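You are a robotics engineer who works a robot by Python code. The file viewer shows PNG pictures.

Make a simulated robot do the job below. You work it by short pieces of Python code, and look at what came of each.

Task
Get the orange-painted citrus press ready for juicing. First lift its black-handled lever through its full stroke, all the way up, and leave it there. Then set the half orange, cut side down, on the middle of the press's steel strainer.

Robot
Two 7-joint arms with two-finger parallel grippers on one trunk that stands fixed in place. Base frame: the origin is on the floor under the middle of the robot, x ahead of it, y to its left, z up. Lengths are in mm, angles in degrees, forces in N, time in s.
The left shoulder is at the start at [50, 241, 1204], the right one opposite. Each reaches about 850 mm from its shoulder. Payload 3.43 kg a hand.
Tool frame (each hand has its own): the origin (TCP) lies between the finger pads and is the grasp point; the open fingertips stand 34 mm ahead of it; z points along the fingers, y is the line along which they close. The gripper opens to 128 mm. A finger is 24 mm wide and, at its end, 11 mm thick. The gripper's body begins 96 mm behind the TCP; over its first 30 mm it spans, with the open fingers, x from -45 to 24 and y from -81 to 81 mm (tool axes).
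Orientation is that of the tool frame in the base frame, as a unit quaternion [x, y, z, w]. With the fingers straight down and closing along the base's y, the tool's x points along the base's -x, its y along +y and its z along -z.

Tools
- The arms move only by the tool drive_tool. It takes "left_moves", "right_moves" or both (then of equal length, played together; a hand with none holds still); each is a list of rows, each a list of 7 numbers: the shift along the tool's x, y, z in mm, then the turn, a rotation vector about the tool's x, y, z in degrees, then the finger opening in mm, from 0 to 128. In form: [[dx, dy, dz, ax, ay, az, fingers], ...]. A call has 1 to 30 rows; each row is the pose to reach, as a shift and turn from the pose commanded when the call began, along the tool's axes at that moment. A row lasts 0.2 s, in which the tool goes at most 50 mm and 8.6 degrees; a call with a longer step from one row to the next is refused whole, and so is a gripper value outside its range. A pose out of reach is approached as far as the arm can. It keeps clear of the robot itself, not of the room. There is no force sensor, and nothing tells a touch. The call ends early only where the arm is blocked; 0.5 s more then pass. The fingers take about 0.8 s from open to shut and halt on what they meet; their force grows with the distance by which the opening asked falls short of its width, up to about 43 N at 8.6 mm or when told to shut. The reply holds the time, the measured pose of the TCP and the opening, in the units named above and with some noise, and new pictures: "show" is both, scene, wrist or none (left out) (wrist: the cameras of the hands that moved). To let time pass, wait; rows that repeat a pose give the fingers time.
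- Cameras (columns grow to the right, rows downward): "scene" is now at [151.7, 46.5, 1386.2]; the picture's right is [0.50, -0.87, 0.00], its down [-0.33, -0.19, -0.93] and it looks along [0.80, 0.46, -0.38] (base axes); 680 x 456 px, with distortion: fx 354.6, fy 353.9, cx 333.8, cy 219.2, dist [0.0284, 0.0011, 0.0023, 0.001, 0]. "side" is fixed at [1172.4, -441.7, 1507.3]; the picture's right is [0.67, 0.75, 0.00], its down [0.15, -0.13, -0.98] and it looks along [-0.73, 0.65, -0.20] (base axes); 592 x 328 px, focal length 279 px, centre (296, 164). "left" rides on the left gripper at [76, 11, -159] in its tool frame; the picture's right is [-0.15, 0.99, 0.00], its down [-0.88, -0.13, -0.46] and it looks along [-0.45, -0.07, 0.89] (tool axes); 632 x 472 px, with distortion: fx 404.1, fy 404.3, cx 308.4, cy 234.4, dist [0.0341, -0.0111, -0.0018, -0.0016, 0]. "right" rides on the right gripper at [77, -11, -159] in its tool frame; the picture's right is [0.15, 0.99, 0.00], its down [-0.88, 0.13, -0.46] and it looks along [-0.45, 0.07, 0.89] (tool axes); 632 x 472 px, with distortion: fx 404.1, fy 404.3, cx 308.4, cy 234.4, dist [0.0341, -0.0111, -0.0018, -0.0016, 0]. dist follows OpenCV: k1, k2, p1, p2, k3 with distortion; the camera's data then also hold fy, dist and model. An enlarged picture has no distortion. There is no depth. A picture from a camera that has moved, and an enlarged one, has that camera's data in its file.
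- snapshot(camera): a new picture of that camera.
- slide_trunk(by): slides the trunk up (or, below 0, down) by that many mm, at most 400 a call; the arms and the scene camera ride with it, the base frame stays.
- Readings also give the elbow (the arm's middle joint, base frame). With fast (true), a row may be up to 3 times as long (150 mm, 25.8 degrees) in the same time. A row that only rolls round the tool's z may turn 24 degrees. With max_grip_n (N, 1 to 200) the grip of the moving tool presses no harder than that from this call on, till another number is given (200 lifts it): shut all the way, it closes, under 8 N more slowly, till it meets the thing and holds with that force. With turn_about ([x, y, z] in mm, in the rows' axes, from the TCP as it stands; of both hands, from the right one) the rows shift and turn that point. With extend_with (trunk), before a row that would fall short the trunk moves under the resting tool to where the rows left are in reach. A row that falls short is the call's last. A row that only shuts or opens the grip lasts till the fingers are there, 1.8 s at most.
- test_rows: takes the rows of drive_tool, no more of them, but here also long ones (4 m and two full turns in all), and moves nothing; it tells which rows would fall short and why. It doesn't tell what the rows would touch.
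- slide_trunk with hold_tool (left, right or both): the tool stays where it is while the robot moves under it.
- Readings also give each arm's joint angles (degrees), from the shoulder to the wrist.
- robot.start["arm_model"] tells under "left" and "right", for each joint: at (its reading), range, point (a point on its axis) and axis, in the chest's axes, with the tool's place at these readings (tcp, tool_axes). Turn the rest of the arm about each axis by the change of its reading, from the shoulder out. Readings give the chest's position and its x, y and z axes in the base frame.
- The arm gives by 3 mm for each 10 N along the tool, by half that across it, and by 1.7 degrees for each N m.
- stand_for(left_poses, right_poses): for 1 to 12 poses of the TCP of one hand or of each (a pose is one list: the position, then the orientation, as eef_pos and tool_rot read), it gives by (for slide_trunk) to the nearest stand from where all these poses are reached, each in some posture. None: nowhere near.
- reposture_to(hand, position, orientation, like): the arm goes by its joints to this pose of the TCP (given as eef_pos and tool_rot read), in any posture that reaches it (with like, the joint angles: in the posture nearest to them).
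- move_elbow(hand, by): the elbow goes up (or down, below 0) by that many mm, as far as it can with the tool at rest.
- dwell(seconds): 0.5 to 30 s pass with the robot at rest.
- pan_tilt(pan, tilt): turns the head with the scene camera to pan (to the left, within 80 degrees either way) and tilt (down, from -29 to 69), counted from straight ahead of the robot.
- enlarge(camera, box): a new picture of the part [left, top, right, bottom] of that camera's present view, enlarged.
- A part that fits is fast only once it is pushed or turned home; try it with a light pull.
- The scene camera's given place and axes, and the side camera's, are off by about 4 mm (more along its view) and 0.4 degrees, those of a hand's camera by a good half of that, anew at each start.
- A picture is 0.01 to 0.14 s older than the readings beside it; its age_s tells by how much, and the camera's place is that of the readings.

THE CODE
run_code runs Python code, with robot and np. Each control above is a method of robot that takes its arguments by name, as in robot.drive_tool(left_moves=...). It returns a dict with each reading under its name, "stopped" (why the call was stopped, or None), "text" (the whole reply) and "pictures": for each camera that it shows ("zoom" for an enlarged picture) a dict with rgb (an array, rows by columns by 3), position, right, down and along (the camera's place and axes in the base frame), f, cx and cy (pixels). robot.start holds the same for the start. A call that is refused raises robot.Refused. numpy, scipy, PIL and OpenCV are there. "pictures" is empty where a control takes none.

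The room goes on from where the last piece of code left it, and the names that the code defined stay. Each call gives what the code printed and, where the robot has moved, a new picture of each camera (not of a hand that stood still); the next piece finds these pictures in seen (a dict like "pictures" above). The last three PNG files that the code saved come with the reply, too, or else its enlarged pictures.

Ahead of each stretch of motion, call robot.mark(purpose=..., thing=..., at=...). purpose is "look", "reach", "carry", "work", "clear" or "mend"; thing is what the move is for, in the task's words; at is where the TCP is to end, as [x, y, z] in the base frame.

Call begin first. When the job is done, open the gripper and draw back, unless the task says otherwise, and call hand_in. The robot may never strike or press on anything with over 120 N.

Request:
begin()

```text
The code runs in /workdir/runs/start0.
time_s: 0.0
left_eef_pos: [196.8, 592.8, 1276.5]
left_tool_rot: [0.001, 1.0, 0.001, -0.001]
left_grip_width: 128.1
left_joint angles: [125.2, 14.5, 57.8, 81.0, 56.8, 113.3, 67.6]
left_elbow: [286.4, 335.4, 1382.6]
right_eef_pos: [516.4, -240.2, 1063.4]
right_tool_rot: [0.001, 1.0, 0.0, -0.001]
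right_grip_width: 128.1
right_joint angles: [94.9, 41.5, -79.9, 85.5, -87.3, 103.5, -135.3]
right_elbow: [293.1, -433.1, 1228.7]
trunk travel left (down, up): [-375.0, 26.0]
chest position: [-0.2, 0.6, 1203.8]
chest axes: [[1.0, 0.0, 0.0], [0.0, 1.0, 0.0], [0.0, 0.0, 1.0]]
head pan, tilt: [29.7, 22.2]
at 0 s; pictures: scene, right, left, side
```

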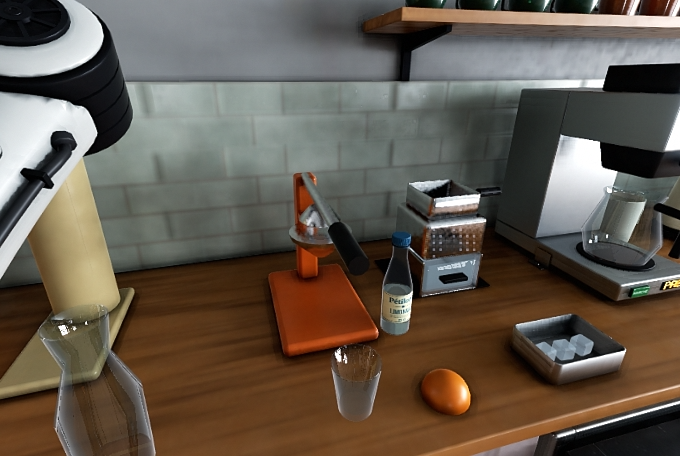

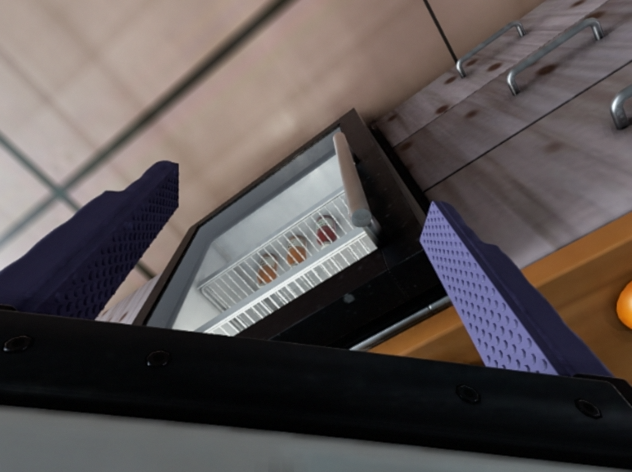

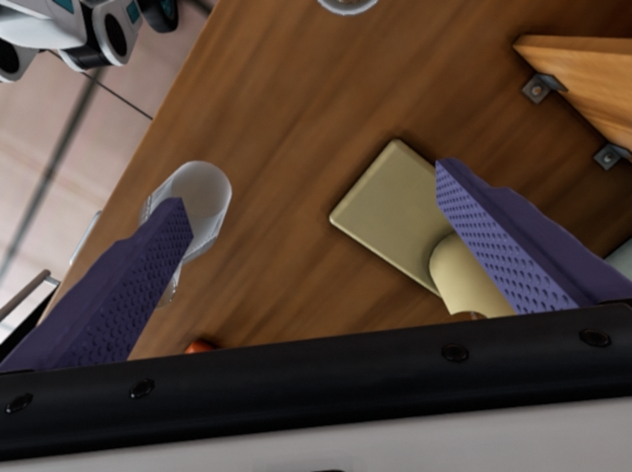

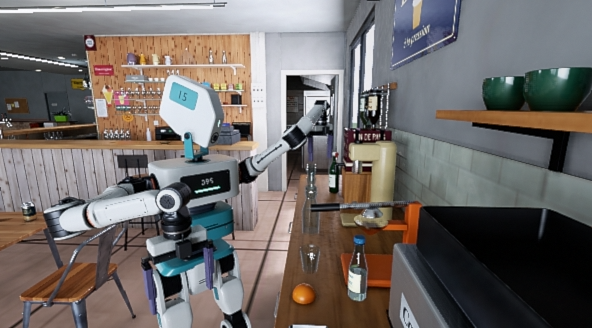

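```python
import json
print(robot.start.keys())
for k,v in robot.start.items():
    if k not in('pictures','text'): print(k, v)
for k,p in robot.start['pictures'].items():
    print(k,{a:b for a,b in p.items() if a!='rgb'})
z1=robot.enlarge(camera='scene',box=[240,150,440,370])
z2=robot.enlarge(camera='side',box=[280,180,440,320])
z3=robot.enlarge(camera='scene',box=[310,320,500,440])
for z in (z1,z2,z3):
    print({a:b for a,b in z['pictures']['zoom'].items() if a!='rgb'}, z['pictures']['zoom']['rgb'].shape)
```

```text
dict_keys(['stopped', 'text', 'time_s', 'left_eef_pos', 'left_tool_rot', 'left_grip_width', 'left_joint angles', 'left_elbow', 'right_eef_pos', 'right_tool_rot', 'right_grip_width', 'right_joint angles', 'right_elbow', 'trunk travel left (down, up)', 'chest position', 'chest axes', 'head pan, tilt', 'pictures', 'arm_model'])
stopped None
time_s 0.0
left_eef_pos [196.8, 592.8, 1276.5]
left_tool_rot [0.001, 1.0, 0.001, -0.001]
left_grip_width 128.1
left_joint angles [125.2, 14.5, 57.8, 81.0, 56.8, 113.3, 67.6]
left_elbow [286.4, 335.4, 1382.6]
right_eef_pos [516.4, -240.2, 1063.4]
right_tool_rot [0.001, 1.0, 0.0, -0.001]
right_grip_width 128.1
right_joint angles [94.9, 41.5, -79.9, 85.5, -87.3, 103.5, -135.3]
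right_elbow [293.1, -433.1, 1228.7]
trunk travel left (down, up) [-375.0, 26.0]
chest position [-0.2, 0.6, 1203.8]
chest axes [[1.0, 0.0, 0.0], [0.0, 1.0, 0.0], [0.0, 0.0, 1.0]]
head pan, tilt [29.7, 22.2]
arm_model {'left': {'at': [125.22, 14.51, 57.84, 80.98, 56.83, 113.3, 67.57], 'range': [[-66.0, 170.0], [-23.0, 147.0], [-147.0, 147.0], [2.0, 144.0], [-164.0, 164.0], [-115.0, 115.0], [-172.0, 172.0]], 'point': [[50.0, 176.8, 0.0], [50.0, 241.2, 0.0], [123.6, 264.5, 51.9], [285.6, 335.2, 179.3], [269.1, 419.1, 227.4], [197.6, 592.2, 308.2], [197.6, 592.2, 253.2]], 'axis': [[0.0, -1.0, 0.0], [-0.5767, 0.0, 0.8169], [-0.7909, -0.2505, -0.5583], [-0.3793, -0.5153, 0.7685], [0.3503, -0.8487, -0.3962], [-0.9244, -0.3815, 0.0], [0.0003, -0.0006, 1.0]], 'slides': [False, False, False, False, False, False, False], 'tcp': [197.6, 592.3, 72.2], 'tool_axes': [[-1.0, 0.0, 0.0003], [0.0, 1.0, 0.0006], [-0.0003, 0.0006, -1.0]]}, 'right': {'at': [94.91, 41.5, -79.91, 85.47, -87.31, 103.54, -135.34], 'range': [[-66.0, 170.0], [-23.0, 147.0], [-147.0, 147.0], [2.0, 144.0], [-164.0, 164.0], [-115.0, 115.0], [-172.0, 172.0]], 'point': [[50.0, -176.7, 0.0], [50.0, -241.1, 0.0], [119.4, -302.8, 6.0], [294.0, -431.8, 24.5], [374.3, -380.7, 47.9], [515.5, -241.4, 95.8], [515.5, -241.4, 40.8]], 'axis': [[0.0, -1.0, 0.0], [0.0855, 0.0, -0.9963], [0.7462, -0.6627, 0.064], [-0.1999, -0.1312, 0.971], [0.692, 0.6827, 0.2347], [-0.7023, 0.7119, -0.0001], [0.0005, 0.0003, -1.0]], 'slides': [False, False, False, False, False, False, False], 'tcp': [515.6, -241.3, -140.2], 'tool_axes': [[-1.0, 0.0009, -0.0005], [0.0009, 1.0, 0.0003], [0.0005, 0.0003, -1.0]]}}
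scene {'position': array([ 151.7,   46.5, 1386.2]), 'right': array([ 0.4952, -0.8688,  0.    ]), 'down': array([-0.3277, -0.1868, -0.9261]), 'along': array([ 0.8046,  0.4586, -0.3772]), 'f': 354.6, 'cx': 333.8, 'cy': 219.2, 'fy': 353.9, 'dist': array([0.0284, 0.0011, 0.0023, 0.001 , 0.    ]), 'model': 'radial', 'age_s': 0.035}
right {'position': array([ 439.8, -252.7, 1222. ]), 'right': array([-1.459e-01,  9.893e-01,  7.000e-04]), 'down': array([0.8811, 0.1297, 0.4548]), 'along': array([ 0.4498,  0.067 , -0.8906]), 'f': 404.1, 'cx': 308.4, 'cy': 234.4, 'fy': 404.3, 'dist': array([ 0.0341, -0.0111, -0.0018, -0.0016,  0.    ]), 'model': 'radial', 'age_s': 0.028}
left {'position': array([ 121.5,  603.4, 1435.1]), 'right': array([1.464e-01, 9.892e-01, 6.000e-04]), 'down': array([ 0.8804, -0.1306,  0.4557]), 'along': array([ 0.4509, -0.0663, -0.8901]), 'f': 404.1, 'cx': 308.4, 'cy': 234.4, 'fy': 404.3, 'dist': array([ 0.0341, -0.0111, -0.0018, -0.0016,  0.    ]), 'model': 'radial', 'age_s': 0.028}
side {'position': array([1172.4, -441.7, 1507.3]), 'right': array([0.6656, 0.7463, 0.    ]), 'down': array([ 0.1468, -0.1309, -0.9805]), 'along': array([-0.7317,  0.6526, -0.1967]), 'f': 279.3, 'cx': 296.0, 'cy': 164.0, 'age_s': 0.032}
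{'position': array([ 151.7,   46.5, 1386.2]), 'right': array([ 0.4952, -0.8688,  0.    ]), 'down': array([-0.3277, -0.1868, -0.9261]), 'along': array([ 0.8046,  0.4586, -0.3772]), 'f': 736.6, 'cx': 327.2, 'cy': 143.9, 'age_s': 0.035} (455, 680, 3)
{'position': array([1172.4, -441.7, 1507.3]), 'right': array([0.6656, 0.7463, 0.    ]), 'down': array([ 0.1468, -0.1309, -0.9805]), 'along': array([-0.7317,  0.6526, -0.1967]), 'f': 654.3, 'cx': 146.1, 'cy': -37.5, 'age_s': 0.032} (328, 592, 3)
{'position': array([ 151.7,   46.5, 1386.2]), 'right': array([ 0.4952, -0.8688,  0.    ]), 'down': array([-0.3277, -0.1868, -0.9261]), 'along': array([ 0.8046,  0.4586, -0.3772]), 'f': 1282.2, 'cx': 85.8, 'cy': -346.6, 'age_s': 0.035} (455, 680, 3)
at 0 s; pictures: 002_zoom.png, 003_zoom.png, 004_zoom.png
```

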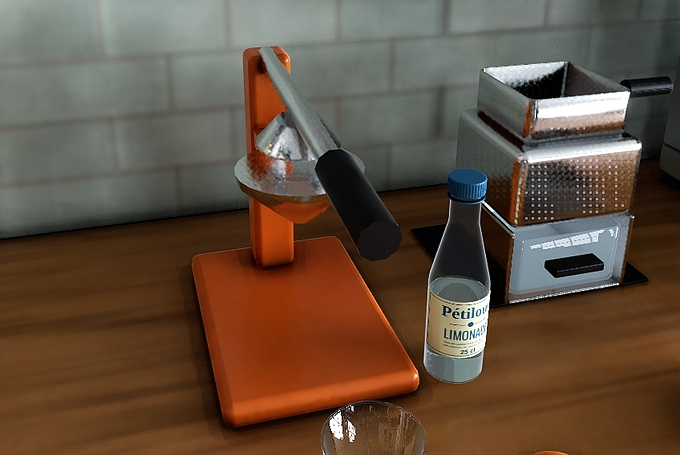

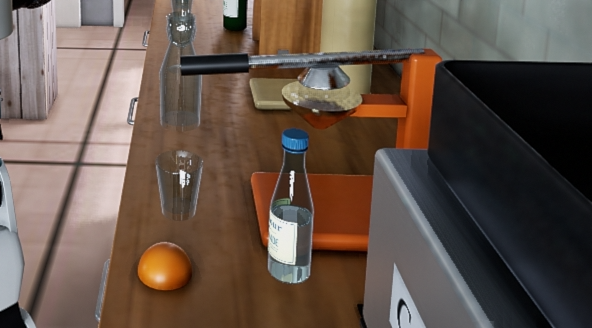

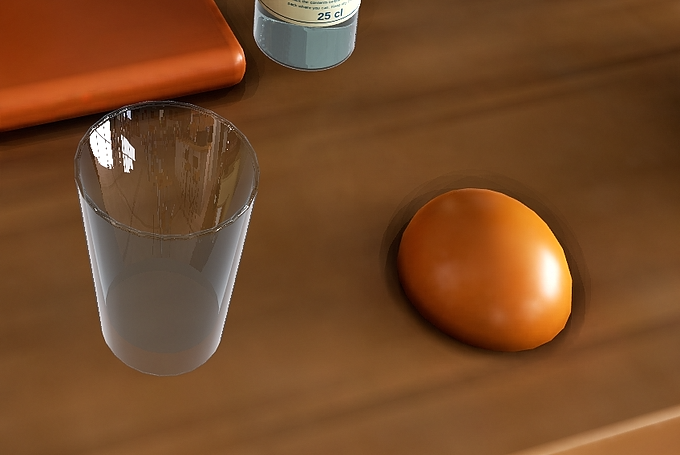

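```python
from PIL import Image
import cv2
from scipy.spatial.transform import Rotation as R
Z={}
Z['s1']=robot.enlarge(camera='scene',box=[270,165,390,285])['pictures']['zoom']
Z['d1']=robot.enlarge(camera='side',box=[345,190,435,245])['pictures']['zoom']
Z['d2']=robot.enlarge(camera='side',box=[290,190,380,245])['pictures']['zoom']
Z['s0']=z1['pictures']['zoom'];Z['d0']=z2['pictures']['zoom'];Z['s2']=z3['pictures']['zoom']
for k in Z: print(k,Z[k]['f'],Z[k]['cx'],Z[k]['cy'])
```

```text
s1 1344.4 354.5 206.0
d1 1665.4 -264.6 -155.1
d2 1665.4 63.4 -155.1
s0 736.6 327.2 143.9
d0 654.3 146.1 -37.5
s2 1282.2 85.8 -346.6
at 0 s; pictures: 005_zoom.png, 006_zoom.png, 007_zoom.png
```

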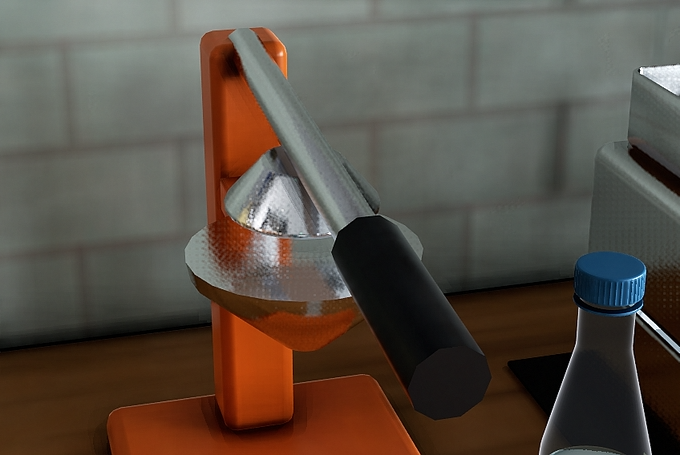

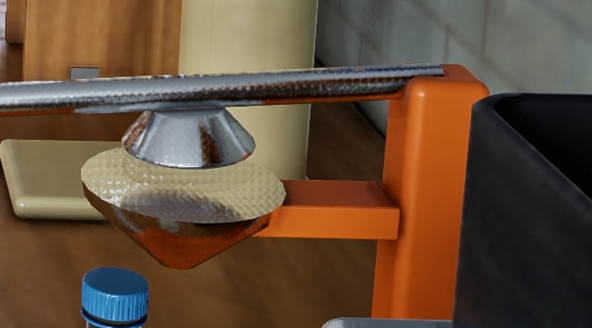

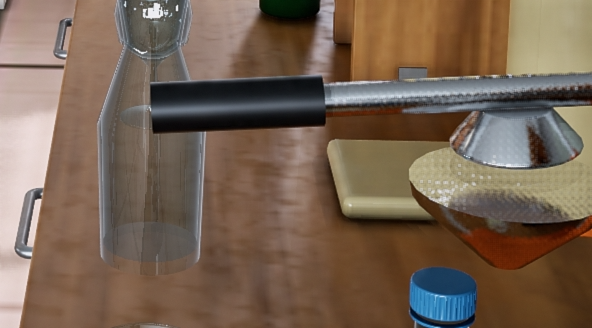

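```python
def ray(p,u,v):
    if 'dist' in p:
        K=np.array([[p['f'],0,p['cx']],[0,p['fy'],p['cy']],[0,0,1]])
        x,y=cv2.undistortPoints(np.array([[[u,v]]],float),K,np.array(p['dist']))[0,0]
    else:
        x,y=(u-p['cx'])/p['f'],(v-p['cy'])/p['f']
    d=p['right']*x+p['down']*y+p['along']
    return np.array(p['position'],float),d/np.linalg.norm(d)
def tri(*obs):
    A=np.zeros((3,3));b=np.zeros(3);rs=[ray(*o) for o in obs]
    for o,d in rs:
        M=np.eye(3)-np.outer(d,d);A+=M;b+=M@o
    X=np.linalg.solve(A,b)
    return X.round(1),[round(float(np.linalg.norm(np.cross(X-o,d))),1) for o,d in rs]
def proj(p,X):
    X=np.atleast_2d(X)-p['position']
    c=np.stack([X@p['right'],X@p['down'],X@p['along']],1)
    if 'dist' in p:
        K=np.array([[p['f'],0,p['cx']],[0,p['fy'],p['cy']],[0,0,1]])
        return cv2.projectPoints(c,np.zeros(3),np.zeros(3),K,np.array(p['dist']))[0][:,0]
    return np.stack([c[:,0]/c[:,2]*p['f']+p['cx'],c[:,1]/c[:,2]*p['f']+p['cy']],1)
def onz(p,u,v,z):
    o,d=ray(p,u,v);return (o+d*(z-o[2])/d[2]).round(1)
print('handle end',tri((Z['s1'],449,383),(Z['d2'],152,108)))
print('handle junction',tri((Z['s1'],368,245),(Z['d2'],326,101)))
print('lever rear top',tri((Z['s1'],241,30),(Z['d1'],443,66)))
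print('strainer c',tri((Z['s1'],303,256),(Z['d1'],183,185)))
print('strainer tip',tri((Z['s1'],308,350),(Z['d1'],180,268)))
print('cap',tri((Z['s1'],610,266),(Z['d1'],115,278)))
print('orange',tri((Z['s2'],485,270),(Z['d0'],165,266)))
print('glass top',tri((Z['s2'],167,168),(Z['d0'],180,160)))
print('glass bot',tri((Z['s2'],162,328),(Z['d0'],180,210)))
print('base FL',tri((Z['s0'],228,420),(Z['d0'],253,176)))
print('base FR',tri((Z['s0'],416,378),(Z['d0'],265,236)))
print('bottle bot',tri((Z['s0'],453,365),(Z['d0'],289,273)))
```

```text
handle end (array([ 512.1,  216. , 1161.5]), [1.4, 1.4])
handle junction (array([ 584.6,  287.4, 1168.5]), [1.0, 1.0])
lever rear top (array([ 761.8,  468.2, 1193.6]), [1.3, 1.3])
strainer c (array([ 660.4,  366.2, 1117.2]), [1.9, 1.9])
strainer tip (array([ 661.8,  365.3, 1065.3]), [2.3, 2.3])
cap (array([ 711.6,  227.8, 1122.3]), [1.4, 1.4])
orange (array([599.3, 102.4, 927.7]), [1.3, 1.3])
glass top (array([ 510.8,  215.8, 1007. ]), [2.8, 2.8])
glass bot (array([510.5, 216.2, 920.9]), [3.7, 3.7])
base FL (array([536.9, 364.4, 935.1]), [2.6, 2.6])
base FR (array([658.4, 243.4, 939.5]), [1.0, 1.0])
bottle bot (array([714. , 227.1, 920.1]), [0.3, 0.3])
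at 0 s; pictures: none, as the robot has not moved
```

```python
def zoom(cam,box): return robot.enlarge(camera=cam,box=box)['pictures']['zoom']
Z['s3']=zoom('scene',[280,160,360,214])
Z['d3']=zoom('side',[385,190,440,220])
Z['d4']=zoom('side',[270,90,592,270])
S0=robot.start['pictures']['scene'];D0=robot.start['pictures']['side'];L0=robot.start['pictures']['left']
print('shelf front-left',tri((S0,403,8),(D0,436,111)))
print('carafe top',tri((S0,74,322),(D0,311,166)))
```

```text
shelf front-left (array([ 868.3,  309.4, 1499.1]), [0.6, 0.6])
carafe top (array([ 280.7,  415.4, 1209.5]), [45.5, 45.5])
at 0 s; pictures: 008_zoom.png, 009_zoom.png, 010_zoom.png
```

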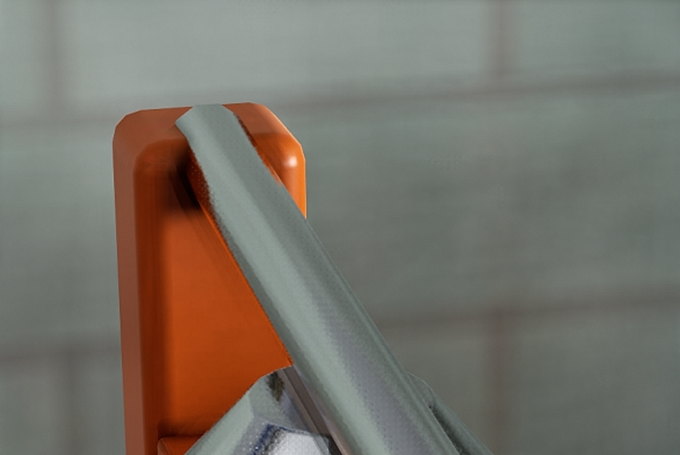

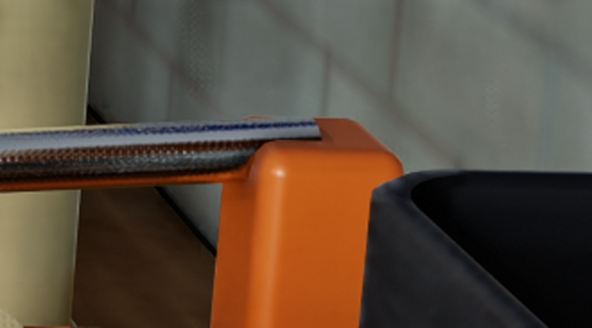

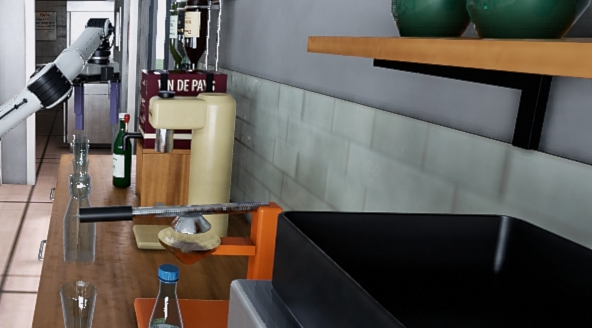

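```python
print('carafe top',tri((S0,74,322),(Z['d4'],80,178)))
print('lever rear top',tri((Z['s3'],205,105),(Z['d3'],319,121)))
print('col front right top',tri((Z['s3'],292,155),(Z['d3'],275,168)))
# counter height from base plate / orange
for z in (905,910,915,920):
    print(z,'edge',onz(S0,450,455,z),onz(S0,679,381,z),onz(Z['d0'],100,326,z),onz(Z['d0'],152,20,z))
am=robot.start['arm_model']['left']
CH=np.array(robot.start['chest position'])
def fk(q,full=False):
    T=np.eye(4);pts=[]
    for i in range(7):
        ax=np.array(am['axis'][i]);ax=ax/np.linalg.norm(ax);p=np.array(am['point'][i])
        pts.append(T[:3,:3]@p+T[:3,3]+CH)
        Rm=R.from_rotvec(ax*np.radians(q[i]-am['at'][i])).as_matrix()
        M=np.eye(4);M[:3,:3]=Rm;M[:3,3]=p-Rm@p
        T=T@M
    P=T[:3,:3]@np.array(am['tcp'])+T[:3,3]+CH
    Rm=T[:3,:3]@np.array(am['tool_axes']).T
    return (P,Rm,pts) if full else (P,Rm)
print(fk(am['at'],True))
r=robot.test_rows(left_moves=[[0,0,10,0,0,0,128]]);print(r['text'])
```

```text
carafe top (array([ 287. ,  440.5, 1143.4]), [1.5, 1.5])
lever rear top (array([ 762. ,  467.9, 1194.2]), [1.0, 1.0])
col front right top (array([ 761.4,  441.5, 1184.8]), [0.9, 0.9])
905 edge [519.2  74.8 905. ] [ 842.8 -223.1  905. ] [606.2 -13.3 905. ] [-345.3  937.7  905. ]
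910 edge [515.4  74.5 910. ] [ 835.6 -220.3  910. ] [610.9 -16.9 910. ] [-332.7  926.2  910. ]
915 edge [511.6  74.2 915. ] [ 828.4 -217.5  915. ] [615.6 -20.5 915. ] [-320.1  914.8  915. ]
920 edge [507.7  73.9 920. ] [ 821.2 -214.7  920. ] [620.3 -24.  920. ] [-307.5  903.3  920. ]
(array([ 197.4,  592.9, 1276. ]), array([[-1.e+00,  0.e+00, -3.e-04],
       [ 0.e+00,  1.e+00,  6.e-04],
       [ 3.e-04,  6.e-04, -1.e+00]]), [array([  49.8,  177.4, 1203.8]), array([  49.8,  241.8, 1203.8]), array([ 123.4,  265.1, 1255.7]), array([ 285.4,  335.8, 1383.1]), array([ 268.9,  419.7, 1431.2]), array([ 197.4,  592.8, 1512. ]), array([ 197.4,  592.8, 1457. ])])
every row is in reach
at 0 s; pictures: scene, side
```

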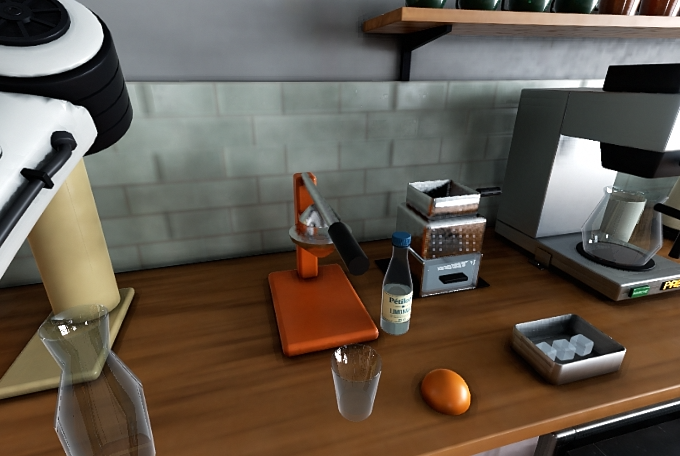

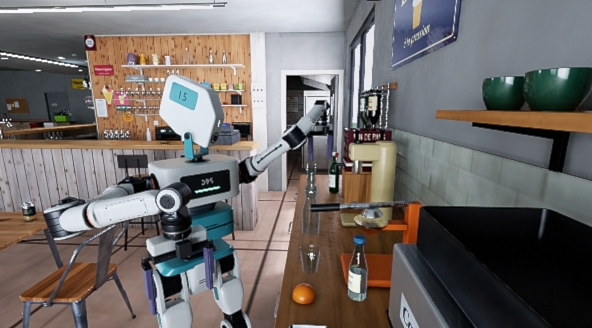

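```python
from scipy.optimize import least_squares
from scipy.spatial.transform import Slerp
UP=np.array([0,0,1.])
def ori(yaw,tilt,cam_top=True):
    y,t=np.radians(yaw),np.radians(tilt)
    h=np.array([np.cos(y),np.sin(y),0])
    z=h*np.cos(t)-UP*np.sin(t); x=h*np.sin(t)+UP*np.cos(t)
    if not cam_top: x=-x
    return np.stack([x,np.cross(z,x),z],1)
rng=np.array(am['range'])
def ik(P,Rm,q0,w=0.02):
    def f(q):
        p,r=fk(q)
        return np.r_[p-P,R.from_matrix(r@Rm.T).as_rotvec()*300,w*(q-q0)]
    s=least_squares(f,np.clip(q0,rng[:,0]+.1,rng[:,1]-.1),bounds=(rng[:,0],rng[:,1]))
    return s.x,np.linalg.norm(s.fun[:6])
H=np.array([762,468,1185.]);a=np.array([512.1-762,216-468,0]);a/=np.linalg.norm(a);b=np.cross(UP,a)
YAW=np.degrees(np.arctan2(-a[1],-a[0]));print(a,b,YAW)
def arc(th,r=310): return H+r*(a*np.cos(np.radians(th))+UP*np.sin(np.radians(th)))
def interp(P0,R0,P1,R1,n):
    s=Slerp([0,1],R.from_matrix([R0,R1]))
    return [(P0+(P1-P0)*k/n,s(k/n).as_matrix()) for k in range(1,n+1)]
def sim(path,q,every=3):
    q=np.array(q,float)
    for i,(P,Rm) in enumerate(path):
        q,e=ik(P,Rm,q)
        if i%every==every-1 or i==len(path)-1:
            pts=fk(q,True)[2]
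            print(i,P.round(0),q.round(0),'elb',pts[3].round(0),'wr',pts[5].round(0),'err',round(e,1))
    return q
P0=np.array(robot.start['left_eef_pos']);R0=R.from_quat(robot.start['left_tool_rot']).as_matrix()
print('tower head',tri((S0,60,170),(Z['d4'],212,160)))
for top in (True,False):
    print('cam top',top)
    Rg=ori(YAW,35,top);Pg=arc(-4);Pp=Pg-Rg[:,2]*90
    path=interp(P0,R0,Pp,Rg,18)+interp(Pp,Rg,Pg,Rg,3)
    for th in np.linspace(-4,100,13)[1:]:
        path.append((arc(th),ori(YAW,35-(th+4)/104*55,top)))
    q=sim(path,am['at'])
```

```text
[-0.70414201 -0.71005917  0.        ] [ 0.71005917 -0.70414201  0.        ] 45.23972989608086
tower head (array([ 458.8,  779.2, 1197.1]), [29.1, 29.1])
cam top True
2 [ 246.  527. 1266.] [116.  -6.  57.  98.  57. 106.  52.] elb [ 323.  227. 1350.] wr [ 256.  481. 1497.] err 0.0
5 [ 295.  461. 1256.] [105. -23.  50. 108.  61. 104.  39.] elb [ 329.  135. 1289.] wr [ 299.  370. 1474.] err 0.0
8 [ 345.  394. 1246.] [ 83. -23.  26. 114.  75. 115.  24.] elb [ 338.  129. 1184.] wr [ 325.  282. 1442.] err 18.0
11 [ 394.  328. 1235.] [ 65. -23.   9. 117.  90. 115.  20.] elb [ 318.  123. 1102.] wr [ 350.  208. 1389.] err 55.3
14 [ 443.  262. 1225.] [ 53. -23.  -8. 117. 103. 115.  20.] elb [ 288.  118. 1047.] wr [ 356.  128. 1339.] err 55.1
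17 [ 492.  196. 1215.] [ 50. -23. -18. 112. 114. 115.  16.] elb [ 278.  115. 1036.] wr [ 361.   70. 1321.] err 35.8
20 [ 544.  248. 1163.] [ 49. -20.  -9. 107. 121. 110.  18.] elb [ 280.  131. 1027.] wr [ 408.  111. 1299.] err 0.0
23 [ 560.  264. 1301.] [ 65. -17. -10. 100. 120. 107.  13.] elb [ 326.  146. 1099.] wr [ 405.  108. 1387.] err 0.0
26 [ 616.  321. 1415.] [ 79.  -9.  -5.  85. 126.  91.  15.] elb [ 353.  190. 1164.] wr [ 451.  155. 1446.] err 0.0
29 [ 702.  407. 1483.] [ 88.   2.  -4.  60. 130.  64.  27.] elb [ 360.  251. 1214.] wr [ 537.  241. 1457.] err 0.0
32 [ 800.  506. 1490.] [106.  12. -21.   8. 107.  32.  79.] elb [ 339.  297. 1304.] wr [ 618.  350. 1402.] err 24.3
cam top False
2 [ 246.  527. 1266.] [119.   0.  56.  98.  63. 114.  75.] elb [ 315.  261. 1365.] wr [ 212.  509. 1499.] err 0.0
5 [ 295.  461. 1256.] [112. -14.  52. 112.  70. 115.  88.] elb [ 327.  181. 1329.] wr [ 230.  423. 1480.] err 0.0
8 [ 345.  394. 1246.] [102. -23.  46. 119.  81. 115. 103.] elb [ 331.  134. 1279.] wr [ 251.  364. 1455.] err 28.8
11 [ 394.  328. 1235.] [ 77. -23.  26. 121. 104. 115. 134.] elb [ 335.  129. 1155.] wr [ 313.  291. 1407.] err 86.8
14 [ 443.  262. 1225.] [ 52. -23.  -4. 124. 115. 115. 171.] elb [ 286.  119. 1043.] wr [ 331.  160. 1338.] err 66.3
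17 [ 492.  196. 1215.] [ 52. -23. -11. 122. 114. 115. 172.] elb [ 285.  117. 1044.] wr [ 327.  128. 1341.] err 90.9
20 [ 544.  248. 1163.] [ 52. -23.   1. 118. 121. 111. 172.] elb [ 287.  121. 1044.] wr [ 369.  174. 1328.] err 83.7
23 [ 560.  264. 1301.] [ 66. -23.  -0. 110. 117. 103. 172.] elb [ 318.  121. 1105.] wr [ 367.  153. 1400.] err 62.7
26 [ 616.  321. 1415.] [ 79. -23.  14.  94. 119.  79. 172.] elb [ 335.  125. 1168.] wr [ 418.  193. 1448.] err 49.3
29 [ 702.  407. 1483.] [ 96. -23.  47.  70. 109.  37. 172.] elb [ 338.  134. 1248.] wr [ 509.  272. 1453.] err 36.8
32 [ 800.  506. 1490.] [111.   7. 123.   8. 130. -28.  92.] elb [ 338.  297. 1305.] wr [ 618.  350. 1402.] err 24.3
at 0 s; pictures: none, as the robot has not moved
```

```python
rs=np.random.default_rng(0)
def family(P,Rm,n=60):
    out=[]
    for k in range(n):
        q0=rng[:,0]+(rng[:,1]-rng[:,0])*rs.uniform(.1,.9,7)
        q,e=ik(P,Rm,q0,w=0.003)
        if e<1: out.append(q)
    return out
def margin(q): return np.minimum(q-rng[:,0],rng[:,1]-q).min()
def showfam(P,Rm,n=40):
    F=family(P,Rm,n);F.sort(key=lambda q:(np.sign(q[5]),q[1]))
    last=None
    for q in F:
        if last is not None and np.abs(q-last).max()<12: continue
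        last=q
        print('  ',q.round(0),'elb',fk(q,True)[2][3].round(0),'m',round(margin(q)))
for top in (True,False):
  for tilt in (35,10):
    print('top',top,'tilt',tilt)
    Rg=ori(YAW,tilt,top);showfam(arc(-4)-Rg[:,2]*70,Rg,30)
```

```text
top True tilt 35
   [ 122.   26. -100.  109.   70. -115.  -65.] elb [ 295.  362. 1351.] m 0
   [ 162.   -1. -147.  109.  -74.   66.  117.] elb [ 163.  227. 1493.] m 0
   [ 122.   26. -100.  109. -110.  115.  115.] elb [ 295.  362. 1351.] m 0
top True tilt 10
   [  27.  -23.  -29.  118.  -80.  -91. -153.] elb [193. 112. 961.] m 0
   [  42.   -3.  -42.  118.  -64. -115. -145.] elb [266. 212. 983.] m 0
   [ 128.   10. -124.  118.   64. -115.  -42.] elb [ 298.  280. 1387.] m 0
   [ 27. -23. -29. 118. 100.  91.  27.] elb [194. 112. 961.] m 0
   [ 37.  -9. -38. 118. 111. 108.  32.] elb [246. 184. 970.] m 7
   [ 128.   10. -124.  118. -116.  115.  138.] elb [ 298.  280. 1386.] m 0
top False tilt 35
   [ 122.   26. -100.  109.   70. -115.  115.] elb [ 295.  362. 1351.] m 0
   [ 162.   -1. -147.  109.  -74.   66.  -63.] elb [ 163.  227. 1493.] m 0
   [ 130.   24. -109.  109. -103.  107.  -62.] elb [ 276.  353. 1386.] m 8
top False tilt 10
   [ 27. -23. -29. 118. -80. -91.  27.] elb [193. 112. 961.] m 0
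   [  39.   -6.  -39.  118.  -67. -111.   33.] elb [254. 195. 974.] m 4
   [ 128.   10. -124.  118.   64. -115.  138.] elb [ 298.  280. 1386.] m 0
   [  27.  -23.  -29.  118.  100.   91. -153.] elb [193. 112. 961.] m 0
   [  36.  -10.  -37.  118.  110.  106. -149.] elb [240. 175. 967.] m 9
   [ 148.   -8. -142.  118.  -98.   89.  -33.] elb [ 225.  185. 1454.] m 5
   [  42.   -3.  -42.  118.  116.  115. -145.] elb [266. 212. 983.] m 0
   [ 130.    9. -126.  118. -115.  113.  -41.] elb [ 293.  274. 1394.] m 2
at 0 s; pictures: none, as the robot has not moved
```

```python
def family_sw(P,Rm):
    # analytic-ish sweep: continuation from random seeds over the elbow swivel
    F=family(P,Rm,14);out=[]
    for q in F:
        for sgn in (1,-1):
            qq=q.copy()
            for k in range(14):
                J=np.zeros((6,7));p,r=fk(qq)
                for i in range(7):
                    d=qq.copy();d[i]+=.01;p2,r2=fk(d)
                    J[:,i]=np.r_[p2-p,R.from_matrix(r2@r.T).as_rotvec()*300]/.01
                n=np.linalg.svd(J)[2][-1]
                if k==0: prev=n*sgn
                if n@prev<0:n=-n
                prev=n
                if margin(qq+n*16)<0:break
                qq,e=ik(P,Rm,qq+n*16,w=.003)
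                if e>1:break
                out.append(qq)
    out+=F
    out=[q for q in out if q[5]>0]
    out.sort(key=lambda q:-q[2]);last=None
    for q in out:
        if last is not None and abs(q[2]-last[2])<14: continue
        last=q;print('  ',q.round(0),'elb',fk(q,True)[2][3].round(0),'m',round(margin(q)))
O=np.array([599,102,930.]);ST=np.array([660,366,1137.])
for name,P,Rm in [('grasp t0',arc(-4),ori(YAW,0)),('grasp t20',arc(-4),ori(YAW,20)),('orange y30 t45',O,ori(30,45)),('orange y20 t35',O,ori(20,35)),('str y20 t45',ST,ori(20,45))]:
    print(name);family_sw(P,Rm)
```

```text
grasp t0
   [ 22. -23. -17. 114.  98.  67.  34.] elb [172. 115. 948.] m 0
   [ 32.  -1. -31. 114. 113.  91.  41.] elb [227. 227. 949.] m 22
   [ 44.  15. -47. 114. 127. 109.  51.] elb [271. 307. 996.] m 6
   [ 122.   14. -134.  114. -135.  115.  136.] elb [ 314.  305. 1354.] m 0
grasp t20
   [ 37. -21. -15. 112. 113.  94.  22.] elb [238. 125. 986.] m 2
   [ 114.   29. -109.  112. -133.  115.  117.] elb [ 310.  374. 1310.] m 0
   [ 127.   23. -124.  112. -121.  104.  126.] elb [ 291.  346. 1370.] m 11
   [ 140.   11. -140.  112. -109.   88.  133.] elb [ 259.  290. 1429.] m 7
orange y30 t45
   [ 29. -23. -17.  86. 135.  88.  42.] elb [202. 115. 965.] m 0
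   [ 35. -10. -31.  86. 151.  97.  54.] elb [237. 178. 964.] m 13
   [  63.   12.  -74.   86. -162.  100.   91.] elb [ 326.  289. 1071.] m 2
   [  77.   14.  -93.   86. -146.   94.  104.] elb [ 348.  297. 1135.] m 18
   [  91.   11. -112.   86. -130.   84.  115.] elb [ 358.  282. 1204.] m 31
   [ 104.    3. -130.   86. -116.   72.  123.] elb [ 354.  244. 1268.] m 17
   [ 115.   -9. -147.   86. -101.   56.  129.] elb [ 334.  185. 1316.] m 0
orange y20 t35
   [ 18. -23. -17.  94. 132.  72.  33.] elb [156. 115. 941.] m 0
   [ 25.  -7. -32.  94. 145.  83.  46.] elb [196. 192. 934.] m 16
   [ 36.   5. -47.  94. 160.  91.  61.] elb [242. 256. 960.] m 4
   [  70.   19.  -91.   95. -164.   93.   99.] elb [ 332.  322. 1101.] m 0
   [  85.   16. -110.   95. -150.   87.  113.] elb [ 351.  309. 1172.] m 14
   [  99.    8. -128.   95. -138.   77.  126.] elb [ 357.  272. 1242.] m 19
   [ 111.   -4. -144.   95. -126.   64.  138.] elb [ 344.  210. 1299.] m 3
str y20 t45
   [136. -18. 144.  87.  66.  25. -36.] elb [ 267.  155. 1408.] m 3
   [ -64.  130.   71.   87. -113.   67.   63.] elb [ 247.  465. 1291.] m 2
   [ -50.  136.   48.   87. -103.   56.   67.] elb [ 238.  445. 1344.] m 11
   [ 67. -16.  32.  87. 143.  92. -17.] elb [ 333.  168. 1100.] m 7
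   [ 61.  -2.  15.  87. 160. 100.  -3.] elb [ 330.  234. 1070.] m 4
   [  62.   26.  -17.   87. -164.  101.   26.] elb [ 306.  373. 1086.] m 0
   [  69.   38.  -36.   87. -148.   95.   39.] elb [ 289.  425. 1128.] m 16
   [  81.   47.  -57.   87. -135.   87.   49.] elb [ 273.  456. 1178.] m 28
   [  96.   51.  -80.   87. -124.   79.   56.] elb [ 260.  469. 1229.] m 36
   [ 112.   50. -104.   87. -115.   70.   62.] elb [ 249.  468. 1279.] m 43
   [ 127.   45. -127.   87. -105.   59.   66.] elb [ 240.  451. 1332.] m 20
at 0 s; pictures: none, as the robot has not moved
```

```python
print('tower col base',onz(S0,85,300,930),'tower base corners',onz(L0,397,140,930),onz(L0,331,218,930), 'col',onz(L0,470,280,930))
print('tower head front top',[ (ray(Z['d4'],152,98)[0]+ray(Z['d4'],152,98)[1]*t).round(0) for t in (1250,1300,1350,1400)])
def yt(Rm):
    z=Rm[:,2];return round(np.degrees(np.arctan2(z[1],z[0]))),round(np.degrees(-np.arcsin(z[2])))
Rg=ori(YAW,8);Pg=arc(-4);Pp=Pg+np.array([0,0,55])+a*35
qp,e=ik(Pp,Rg,np.array([36,-3,-30,114,113,92,38.]));print(qp.round(0),e)
q0=np.array(am['at'])
for s in np.linspace(0,1,11):
    p,r,pts=fk(q0+(qp-q0)*s,True);print(round(s,1),p.round(0),yt(r),'elb',pts[3].round(0),'wr',pts[5].round(0))
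def rows_from(path,P,Rm,grip):
    g=np.broadcast_to(grip,(len(path),))
    return [[*map(float,Rm.T@(p-P)),*map(float,np.degrees(R.from_matrix(Rm.T@r).as_rotvec())),float(gg)] for (p,r),gg in zip(path,g)]
path=[fk(q0+(qp-q0)*s) for s in np.linspace(0,1,21)[1:]]
r=robot.test_rows(left_moves=rows_from(path,P0,R0,80));print(r['text'],r.keys())
```

```text
tower col base [455.1 841.  930. ] tower base corners [262.6 694.9 930. ] [356.9 600.2 930. ] col [488.  792.1 930. ]
tower head front top [array([ 423.,  547., 1353.]), array([ 393.,  586., 1347.]), array([ 363.,  626., 1341.]), array([ 333.,  666., 1335.])]
[ 42. -11. -30. 115. 112. 102.  26.] 0.0024322956893054653
0.0 [ 197.  593. 1276.] (117, 90) elb [ 285.  336. 1383.] wr [ 197.  593. 1512.]
0.1 [ 207.  593. 1294.] (113, 78) elb [ 312.  321. 1351.] wr [ 225.  550. 1525.]
0.2 [ 225.  589. 1314.] (112, 66) elb [ 333.  305. 1315.] wr [ 260.  501. 1531.]
0.3 [ 253.  577. 1334.] (109, 54) elb [ 349.  289. 1275.] wr [ 298.  447. 1526.]
0.4 [ 291.  557. 1349.] (105, 42) elb [ 358.  273. 1232.] wr [ 335.  388. 1508.]
0.5 [ 336.  527. 1357.] (99, 31) elb [ 360.  256. 1188.] wr [ 368.  328. 1479.]
0.6 [ 386.  486. 1353.] (92, 22) elb [ 354.  239. 1143.] wr [ 392.  267. 1440.]
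0.7 [ 434.  435. 1337.] (82, 14) elb [ 342.  223. 1100.] wr [ 403.  208. 1394.]
0.8 [ 477.  373. 1307.] (71, 9) elb [ 322.  206. 1059.] wr [ 401.  152. 1344.]
0.9 [ 507.  301. 1266.] (59, 7) elb [ 296.  189. 1022.] wr [ 385.  101. 1295.]
1.0 [ 520.  224. 1218.] (45, 8) elb [264. 173. 989.] wr [ 355.   58. 1251.]
every row is in reach dict_keys(['stopped', 'text', 'every row is in reach', 'pictures'])
at 0 s; pictures: scene, side
```

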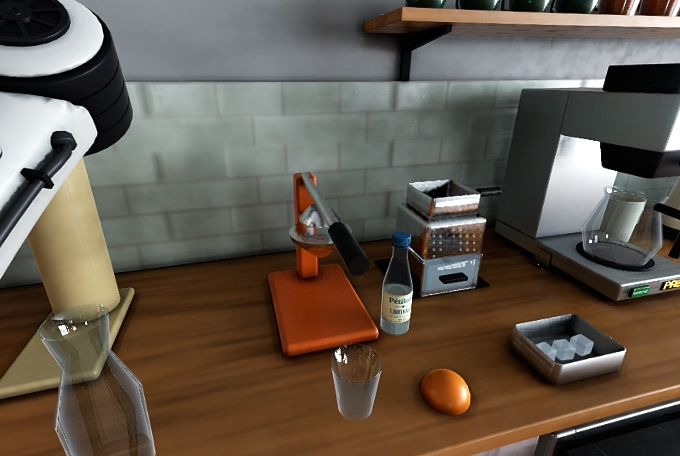

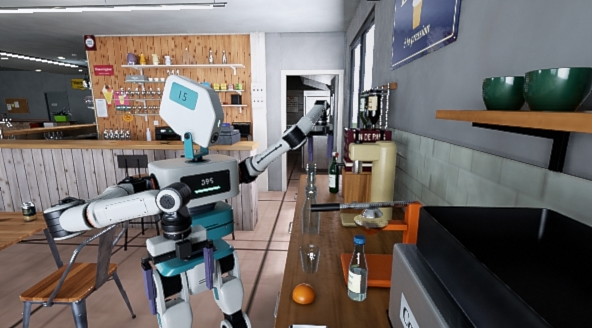

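```python
Rg=ori(YAW,5);Pp=arc(-4)+np.array([0,0,55])+a*35
qp,e=ik(Pp,Rg,np.array([38,-6,-30,114,113,95,32.]));print(qp.round(0),e)
def appr(n):
    out=[]
    for s in np.linspace(0,1,n+1)[1:]:
        p,r=fk(q0+(qp-q0)*s)
        lin=P0+(Pp-P0)*s
        w=0.55
        pp=p*(1-w)+lin*w
        pp=pp+b*25*np.sin(np.pi*s)
        out.append((pp,r))
    out[-1]=(Pp,Rg)
    return out
path=appr(22)
q=sim(path,am['at'],2)
TH=np.array([348,646,1338.])
for p,r in path[1::2]:
    tips=[p+r[:,2]*34+r[:,1]*s*50 for s in(-1,1)]+[p-r[:,2]*96+r[:,1]*s*81 for s in(-1,1)]
    print(p.round(0),'tower',round(min(np.linalg.norm((t-TH)[:2]) for t in tips)),'minz',round(min(t[2] for t in tips)))
def stepchk(rows):
    A=np.array([[0]*7]+rows);d=np.linalg.norm(np.diff(A[:,:3],axis=0),axis=1)
    Rs=R.from_rotvec(np.radians(A[:,3:6]));an=np.degrees((Rs[:-1].inv()*Rs[1:]).magnitude())
    return round(d.max(),1),round(an.max(),1)
print(stepchk(rows_from(path,P0,R0,80)))
def tiltat(th): return 5-(th+4)/94*20
tp=path[1::2]+[(arc(-4),Rg)]+[(arc(th),ori(YAW,tiltat(th))) for th in range(5,106,10)]
r=robot.test_rows(left_moves=rows_from(tp,P0,R0,80));print(len(tp),r['text'])
```

```text
[ 40. -10. -31. 116. 111.  99.  28.] 0.0009944524919042496
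1 [ 221.  570. 1281.] [118.   5.  55.  89.  58. 108.  67.] elb [ 316.  284. 1358.] wr [ 240.  530. 1512.] err 0.0
3 [ 248.  546. 1286.] [110.  -5.  51.  95.  58. 104.  68.] elb [ 336.  231. 1323.] wr [ 283.  465. 1505.] err 0.0
5 [ 278.  520. 1292.] [102. -14.  47.  99.  58.  99.  68.] elb [ 344.  180. 1283.] wr [ 325.  399. 1489.] err 0.0
7 [ 311.  492. 1296.] [ 94. -23.  42. 101.  58.  94.  68.] elb [ 339.  134. 1241.] wr [ 362.  334. 1464.] err 0.0
9 [ 346.  462. 1298.] [ 80. -23.  27. 103.  64.  96.  63.] elb [ 338.  129. 1173.] wr [ 391.  272. 1432.] err 0.0
11 [ 382.  429. 1297.] [ 69. -23.  15. 104.  69.  97.  59.] elb [ 326.  125. 1121.] wr [ 410.  216. 1395.] err 0.0
13 [ 418.  393. 1290.] [ 60. -23.   5. 105.  74.  95.  54.] elb [ 308.  122. 1079.] wr [ 417.  166. 1356.] err 0.0
15 [ 451.  354. 1279.] [ 52. -23.  -4. 106.  79.  93.  48.] elb [ 287.  119. 1045.] wr [ 412.  125. 1318.] err 0.0
17 [ 480.  313. 1263.] [ 45. -23. -12. 109.  85.  90.  41.] elb [ 264.  117. 1017.] wr [ 399.   93. 1284.] err 0.0
19 [ 503.  269. 1242.] [ 38. -23. -18. 112.  93.  87.  33.] elb [240. 115. 994.] wr [ 378.   70. 1258.] err 0.0
21 [ 520.  224. 1218.] [ 33. -23. -23. 116. 102.  85.  23.] elb [218. 113. 977.] wr [ 354.   57. 1239.] err 0.0
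[ 221.  570. 1281.] tower 118 minz 1239
[ 248.  546. 1286.] tower 96 minz 1238
[ 278.  520. 1292.] tower 93 minz 1240
[ 311.  492. 1296.] tower 98 minz 1243
[ 346.  462. 1298.] tower 130 minz 1248
[ 382.  429. 1297.] tower 180 minz 1251
[ 418.  393. 1290.] tower 230 minz 1253
[ 451.  354. 1279.] tower 263 minz 1251
[ 480.  313. 1263.] tower 302 minz 1244
[ 503.  269. 1242.] tower 348 minz 1232
[ 520.  224. 1218.] tower 397 minz 1215
(np.float64(27.0), np.float64(7.9))
23 left hand would fall short: row 4, 22, 23 (row 4: the arm would meet the robot's body; short by 28.0 mm and 9.0 degrees; no clear posture reaches the last pose from here; with extend_with the robot looks for a place from which the rows are in reach)
at 0 s; pictures: scene, side
```

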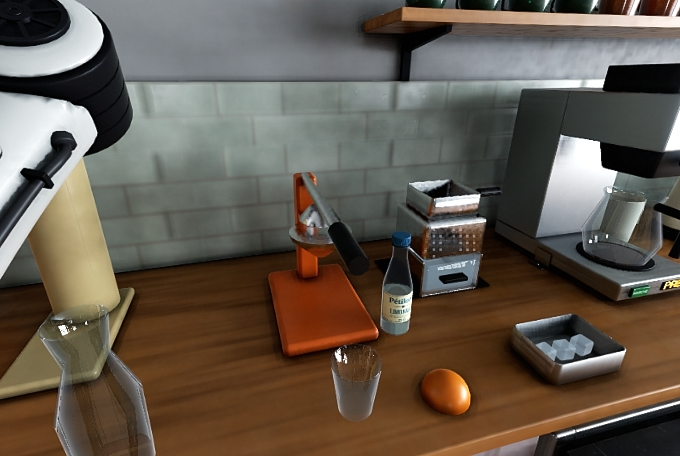

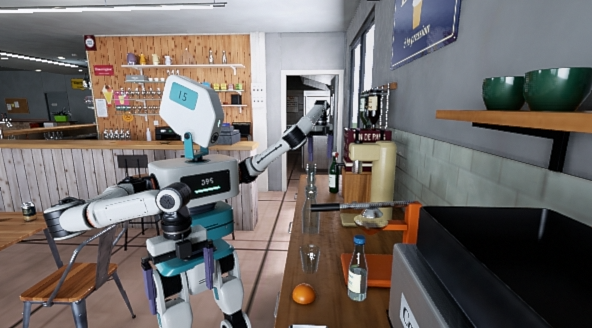

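```python
from scipy.optimize import minimize
RG=295
Pp=arc(-4,RG)+np.array([0,0,55])+a*30
qp,e=ik(Pp,Rg,np.array([40,-4,-34,114,115,100,34.]));print(qp.round(0),e)
def jp(v,s): return q0+(qp-q0)*s+np.sin(np.pi*s)*v[:7]+np.sin(2*np.pi*s)*v[7:]
SS=np.linspace(0,1,13)
def res(v):
    out=[];prev=None
    for s in SS:
        q=jp(v,s);p,r,pts=fk(q,True)
        tips=[p+r[:,2]*34+r[:,1]*k*50 for k in(-1,1)]+[p-r[:,2]*96+r[:,1]*k*81 for k in(-1,1)]
        cl=min(np.linalg.norm((t-TH)[:2]) for t in tips)
        out+= [3*max(0,85-cl),3*max(0,3-margin(q)) if s>0 else 0,max(0,min(250,330-160*s)-pts[3][1]),max(0,1235-min(t[2] for t in tips))*(s<.7)]
        if prev is not None:
            out+=list((p-prev[0])*.5)+list(R.from_matrix(r@prev[1].T).as_rotvec()*150)+list((q-prev[2])*1.5)
        prev=(p,r,q)
    return np.array(out,float)
V=least_squares(res,np.zeros(14),max_nfev=25).x;print(V.round(0))
for s in SS:
    q=jp(V,s);p,r,pts=fk(q,True)
    tips=[p+r[:,2]*34+r[:,1]*k*50 for k in(-1,1)]+[p-r[:,2]*96+r[:,1]*k*81 for k in(-1,1)]
    print(q.round(0),p.round(0),yt(r),'elb',pts[3].round(0),'tower',round(min(np.linalg.norm((t-TH)[:2]) for t in tips)))
path=[fk(jp(V,s)) for s in np.linspace(0,1,23)[1:]];path[-1]=(Pp,Rg)
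print(stepchk(rows_from(path,P0,R0,80)))
def tiltat(th): return 5-(th+4)/94*28
tp=path+[(arc(-4,RG),Rg)]+[(arc(th,RG),ori(YAW,tiltat(th))) for th in (15,35,55,75,85,92,100)]
r=robot.test_rows(left_moves=rows_from(tp,P0,R0,80));print(len(tp),r['text'])
```

```text
[ 43.  -5. -31. 115. 117. 101.  30.] 0.0008237393294457418
[-14.  -6.  -4.  14.  -1.   6. -12.   1.  -2.   2.  -0.  -1.  -2.  -4.]
[125.  15.  58.  81.  57. 113.  68.] [ 197.  593. 1276.] (117, 90) elb [ 285.  336. 1383.] tower 151
[115.  10.  50.  87.  61. 113.  59.] [ 208.  579. 1281.] (120, 81) elb [ 317.  313. 1345.] tower 125
[106.   7.  43.  94.  65. 113.  52.] [ 224.  563. 1285.] (117, 71) elb [ 341.  291. 1301.] tower 99
[ 96.   4.  35.  99.  70. 113.  46.] [ 244.  547. 1288.] (112, 61) elb [ 355.  273. 1254.] tower 92
[ 87.   1.  26. 105.  75. 113.  41.] [ 270.  529. 1289.] (108, 51) elb [ 360.  258. 1205.] tower 84
[ 78.  -0.  18. 109.  80. 113.  38.] [ 301.  509. 1289.] (102, 41) elb [ 357.  247. 1159.] tower 85
[ 70.  -1.   9. 112.  86. 113.  37.] [ 336.  485. 1287.] (96, 33) elb [ 348.  240. 1117.] tower 114
[ 63.  -1.   1. 115.  92. 113.  36.] [ 373.  456. 1281.] (88, 25) elb [ 335.  235. 1081.] tower 163
[ 57.  -1.  -7. 116.  98. 113.  36.] [ 411.  422. 1271.] (81, 18) elb [ 320.  231. 1051.] tower 193
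[ 52.  -2. -14. 117. 103. 111.  35.] [ 447.  383. 1260.] (72, 13) elb [ 306.  227. 1029.] tower 230
[ 48.  -3. -20. 116. 108. 108.  34.] [ 481.  339. 1247.] (64, 10) elb [ 293.  221. 1012.] tower 277
[ 45.  -3. -26. 116. 112. 105.  32.] [ 510.  291. 1234.] (55, 7) elb [ 282.  214. 1000.] tower 331
[ 43.  -5. -31. 115. 117. 101.  30.] [ 534.  238. 1219.] (45, 5) elb [272. 207. 990.] tower 390
(np.float64(33.1), np.float64(7.1))
30 left hand would fall short: row 8, 30 (row 8: the arm would meet the robot's body; short by 16.0 mm and 6.0 degrees; no clear posture reaches the last pose from here; with extend_with the robot looks for a place from which the rows are in reach)
at 0 s; pictures: scene, side
```

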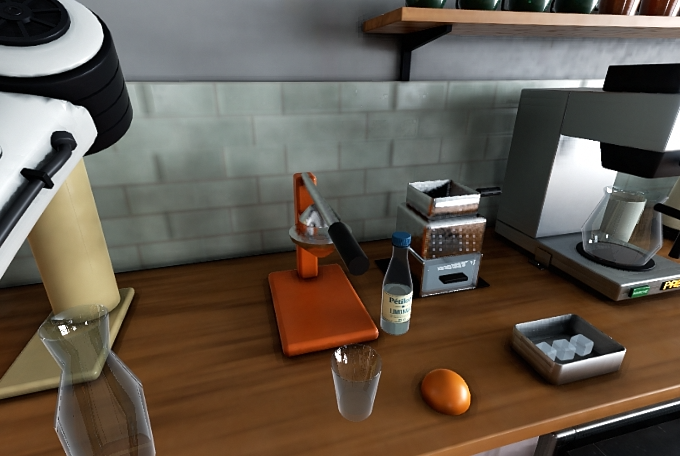

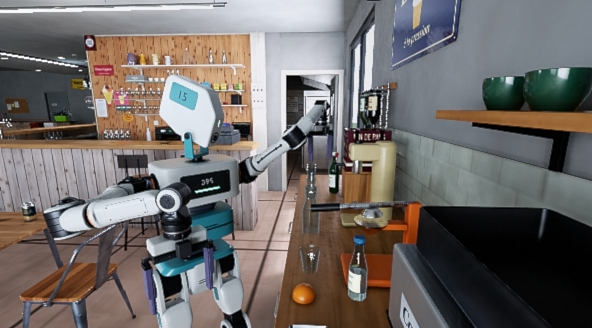

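```python
def clear(path,half=50):
    c=1e9
    for p,r in path:
        tips=[p+r[:,2]*34+r[:,1]*k*half for k in(-1,1)]+[p-r[:,2]*96+r[:,1]*k*81 for k in(-1,1)]
        c=min(c,min(np.linalg.norm((t-TH)[:2]) for t in tips))
    return round(c)
for lam,extra in [(0,0),(.5,0),(.75,0),(1,-8),(1,-16),(1.2,-16),(.8,-12)]:
    v=V*lam; v[5]+=extra
    path=[fk(jp(v,s)) for s in np.linspace(0,1,23)[1:]];path[-1]=(Pp,Rg)
    rows=rows_from(path,P0,R0,80)
    r=robot.test_rows(left_moves=rows);print(lam,extra,clear(path),stepchk(rows),r['text'][:130])
```

```text
0 0 41 (np.float64(45.9), np.float64(8.2)) every row is in reach
0.5 0 61 (np.float64(38.6), np.float64(7.5)) left hand would fall short: row 10 (row 10: the arm would meet the robot's body; short by 19.0 mm and 6.0 degrees; another posture
0.75 0 71 (np.float64(35.6), np.float64(7.3)) left hand would fall short: row 9 (row 9: the arm would meet the robot's body; short by 8.0 mm and 3.0 degrees; another posture of
1 -8 69 (np.float64(32.9), np.float64(7.3)) left hand would fall short: row 9 (row 9: the arm would meet the robot's body; short by 10.0 mm and 3.0 degrees; another posture o
1 -16 61 (np.float64(35.4), np.float64(8.2)) left hand would fall short: row 9 (row 9: the arm would meet the robot's body; short by 9.0 mm and 3.0 degrees; another posture of
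1.2 -16 68 (np.float64(34.3), np.float64(8.3)) left hand would fall short: row 9 (row 9: the arm would meet the robot's body; short by 22.0 mm and 7.0 degrees; another posture o
0.8 -12 57 (np.float64(35.6), np.float64(7.6)) every row is in reach
at 0 s; pictures: scene, side
```

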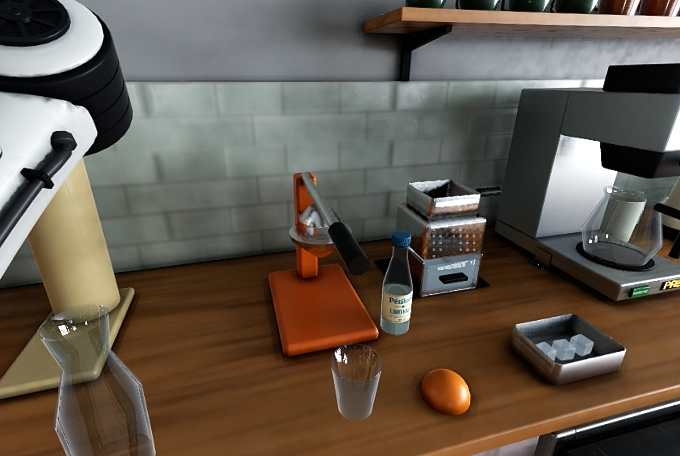

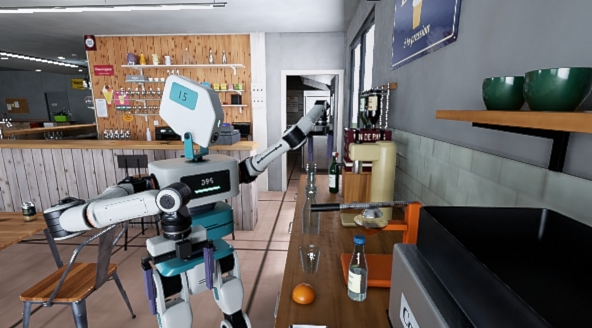

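```python
def mk(v,n,warp=0):
    u=np.linspace(0,1,n+1)[1:]
    s=u+warp*np.sin(2*np.pi*u)/(2*np.pi)*0
    path=[fk(jp(v,x)) for x in s];path[-1]=(Pp,Rg);return path
best=[]
for k in range(24):
    v=V*rs.uniform(.6,1.2); v[5]+=rs.uniform(-14,0); v[1]+=rs.uniform(0,12); v[3]+=rs.uniform(-2,8); v[0]+=rs.uniform(-6,6); v[4]+=rs.uniform(-5,12)
    path=mk(v,24);c=clear(path,42);mz=min((p+r[:,2]*34)[2] for p,r in path[:16])
    if c<65: continue
    rows=rows_from(path,P0,R0,60)
    r=robot.test_rows(left_moves=rows);ok=r['every row is in reach'] if 'every row is in reach' in r else False
    L=sum(np.linalg.norm(path[i+1][0]-path[i][0]) for i in range(23))
    print(k,c,round(mz),round(L),stepchk(rows),r['text'][:50])
    if r['text'].startswith('every'): best.append((c,L,v))
```

```text
1 92 1240 512 (np.float64(32.5), np.float64(6.8)) left hand would fall short: row 10 (row 10: the ar
2 74 1247 534 (np.float64(33.3), np.float64(6.5)) left hand would fall short: row 10 (row 10: the ar
4 85 1242 579 (np.float64(37.6), np.float64(7.0)) every row is in reach
6 67 1244 523 (np.float64(29.8), np.float64(7.2)) left hand would fall short: row 8 (row 8: the arm 
7 86 1245 562 (np.float64(41.4), np.float64(7.4)) every row is in reach
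9 75 1242 506 (np.float64(30.8), np.float64(6.9)) left hand would fall short: row 10 (row 10: the ar
11 90 1241 613 (np.float64(45.8), np.float64(7.8)) every row is in reach
13 65 1243 562 (np.float64(37.2), np.float64(7.2)) every row is in reach
14 86 1240 574 (np.float64(42.6), np.float64(7.6)) every row is in reach
16 87 1239 570 (np.float64(38.8), np.float64(7.1)) every row is in reach
17 105 1245 560 (np.float64(37.5), np.float64(6.8)) every row is in reach
20 69 1246 574 (np.float64(34.7), np.float64(6.8)) every row is in reach
22 66 1242 534 (np.float64(32.1), np.float64(7.5)) every row is in reach
23 76 1241 528 (np.float64(34.0), np.float64(6.9)) left hand would fall short: row 11 (row 11: the ar
at 0 s; pictures: scene, side
```

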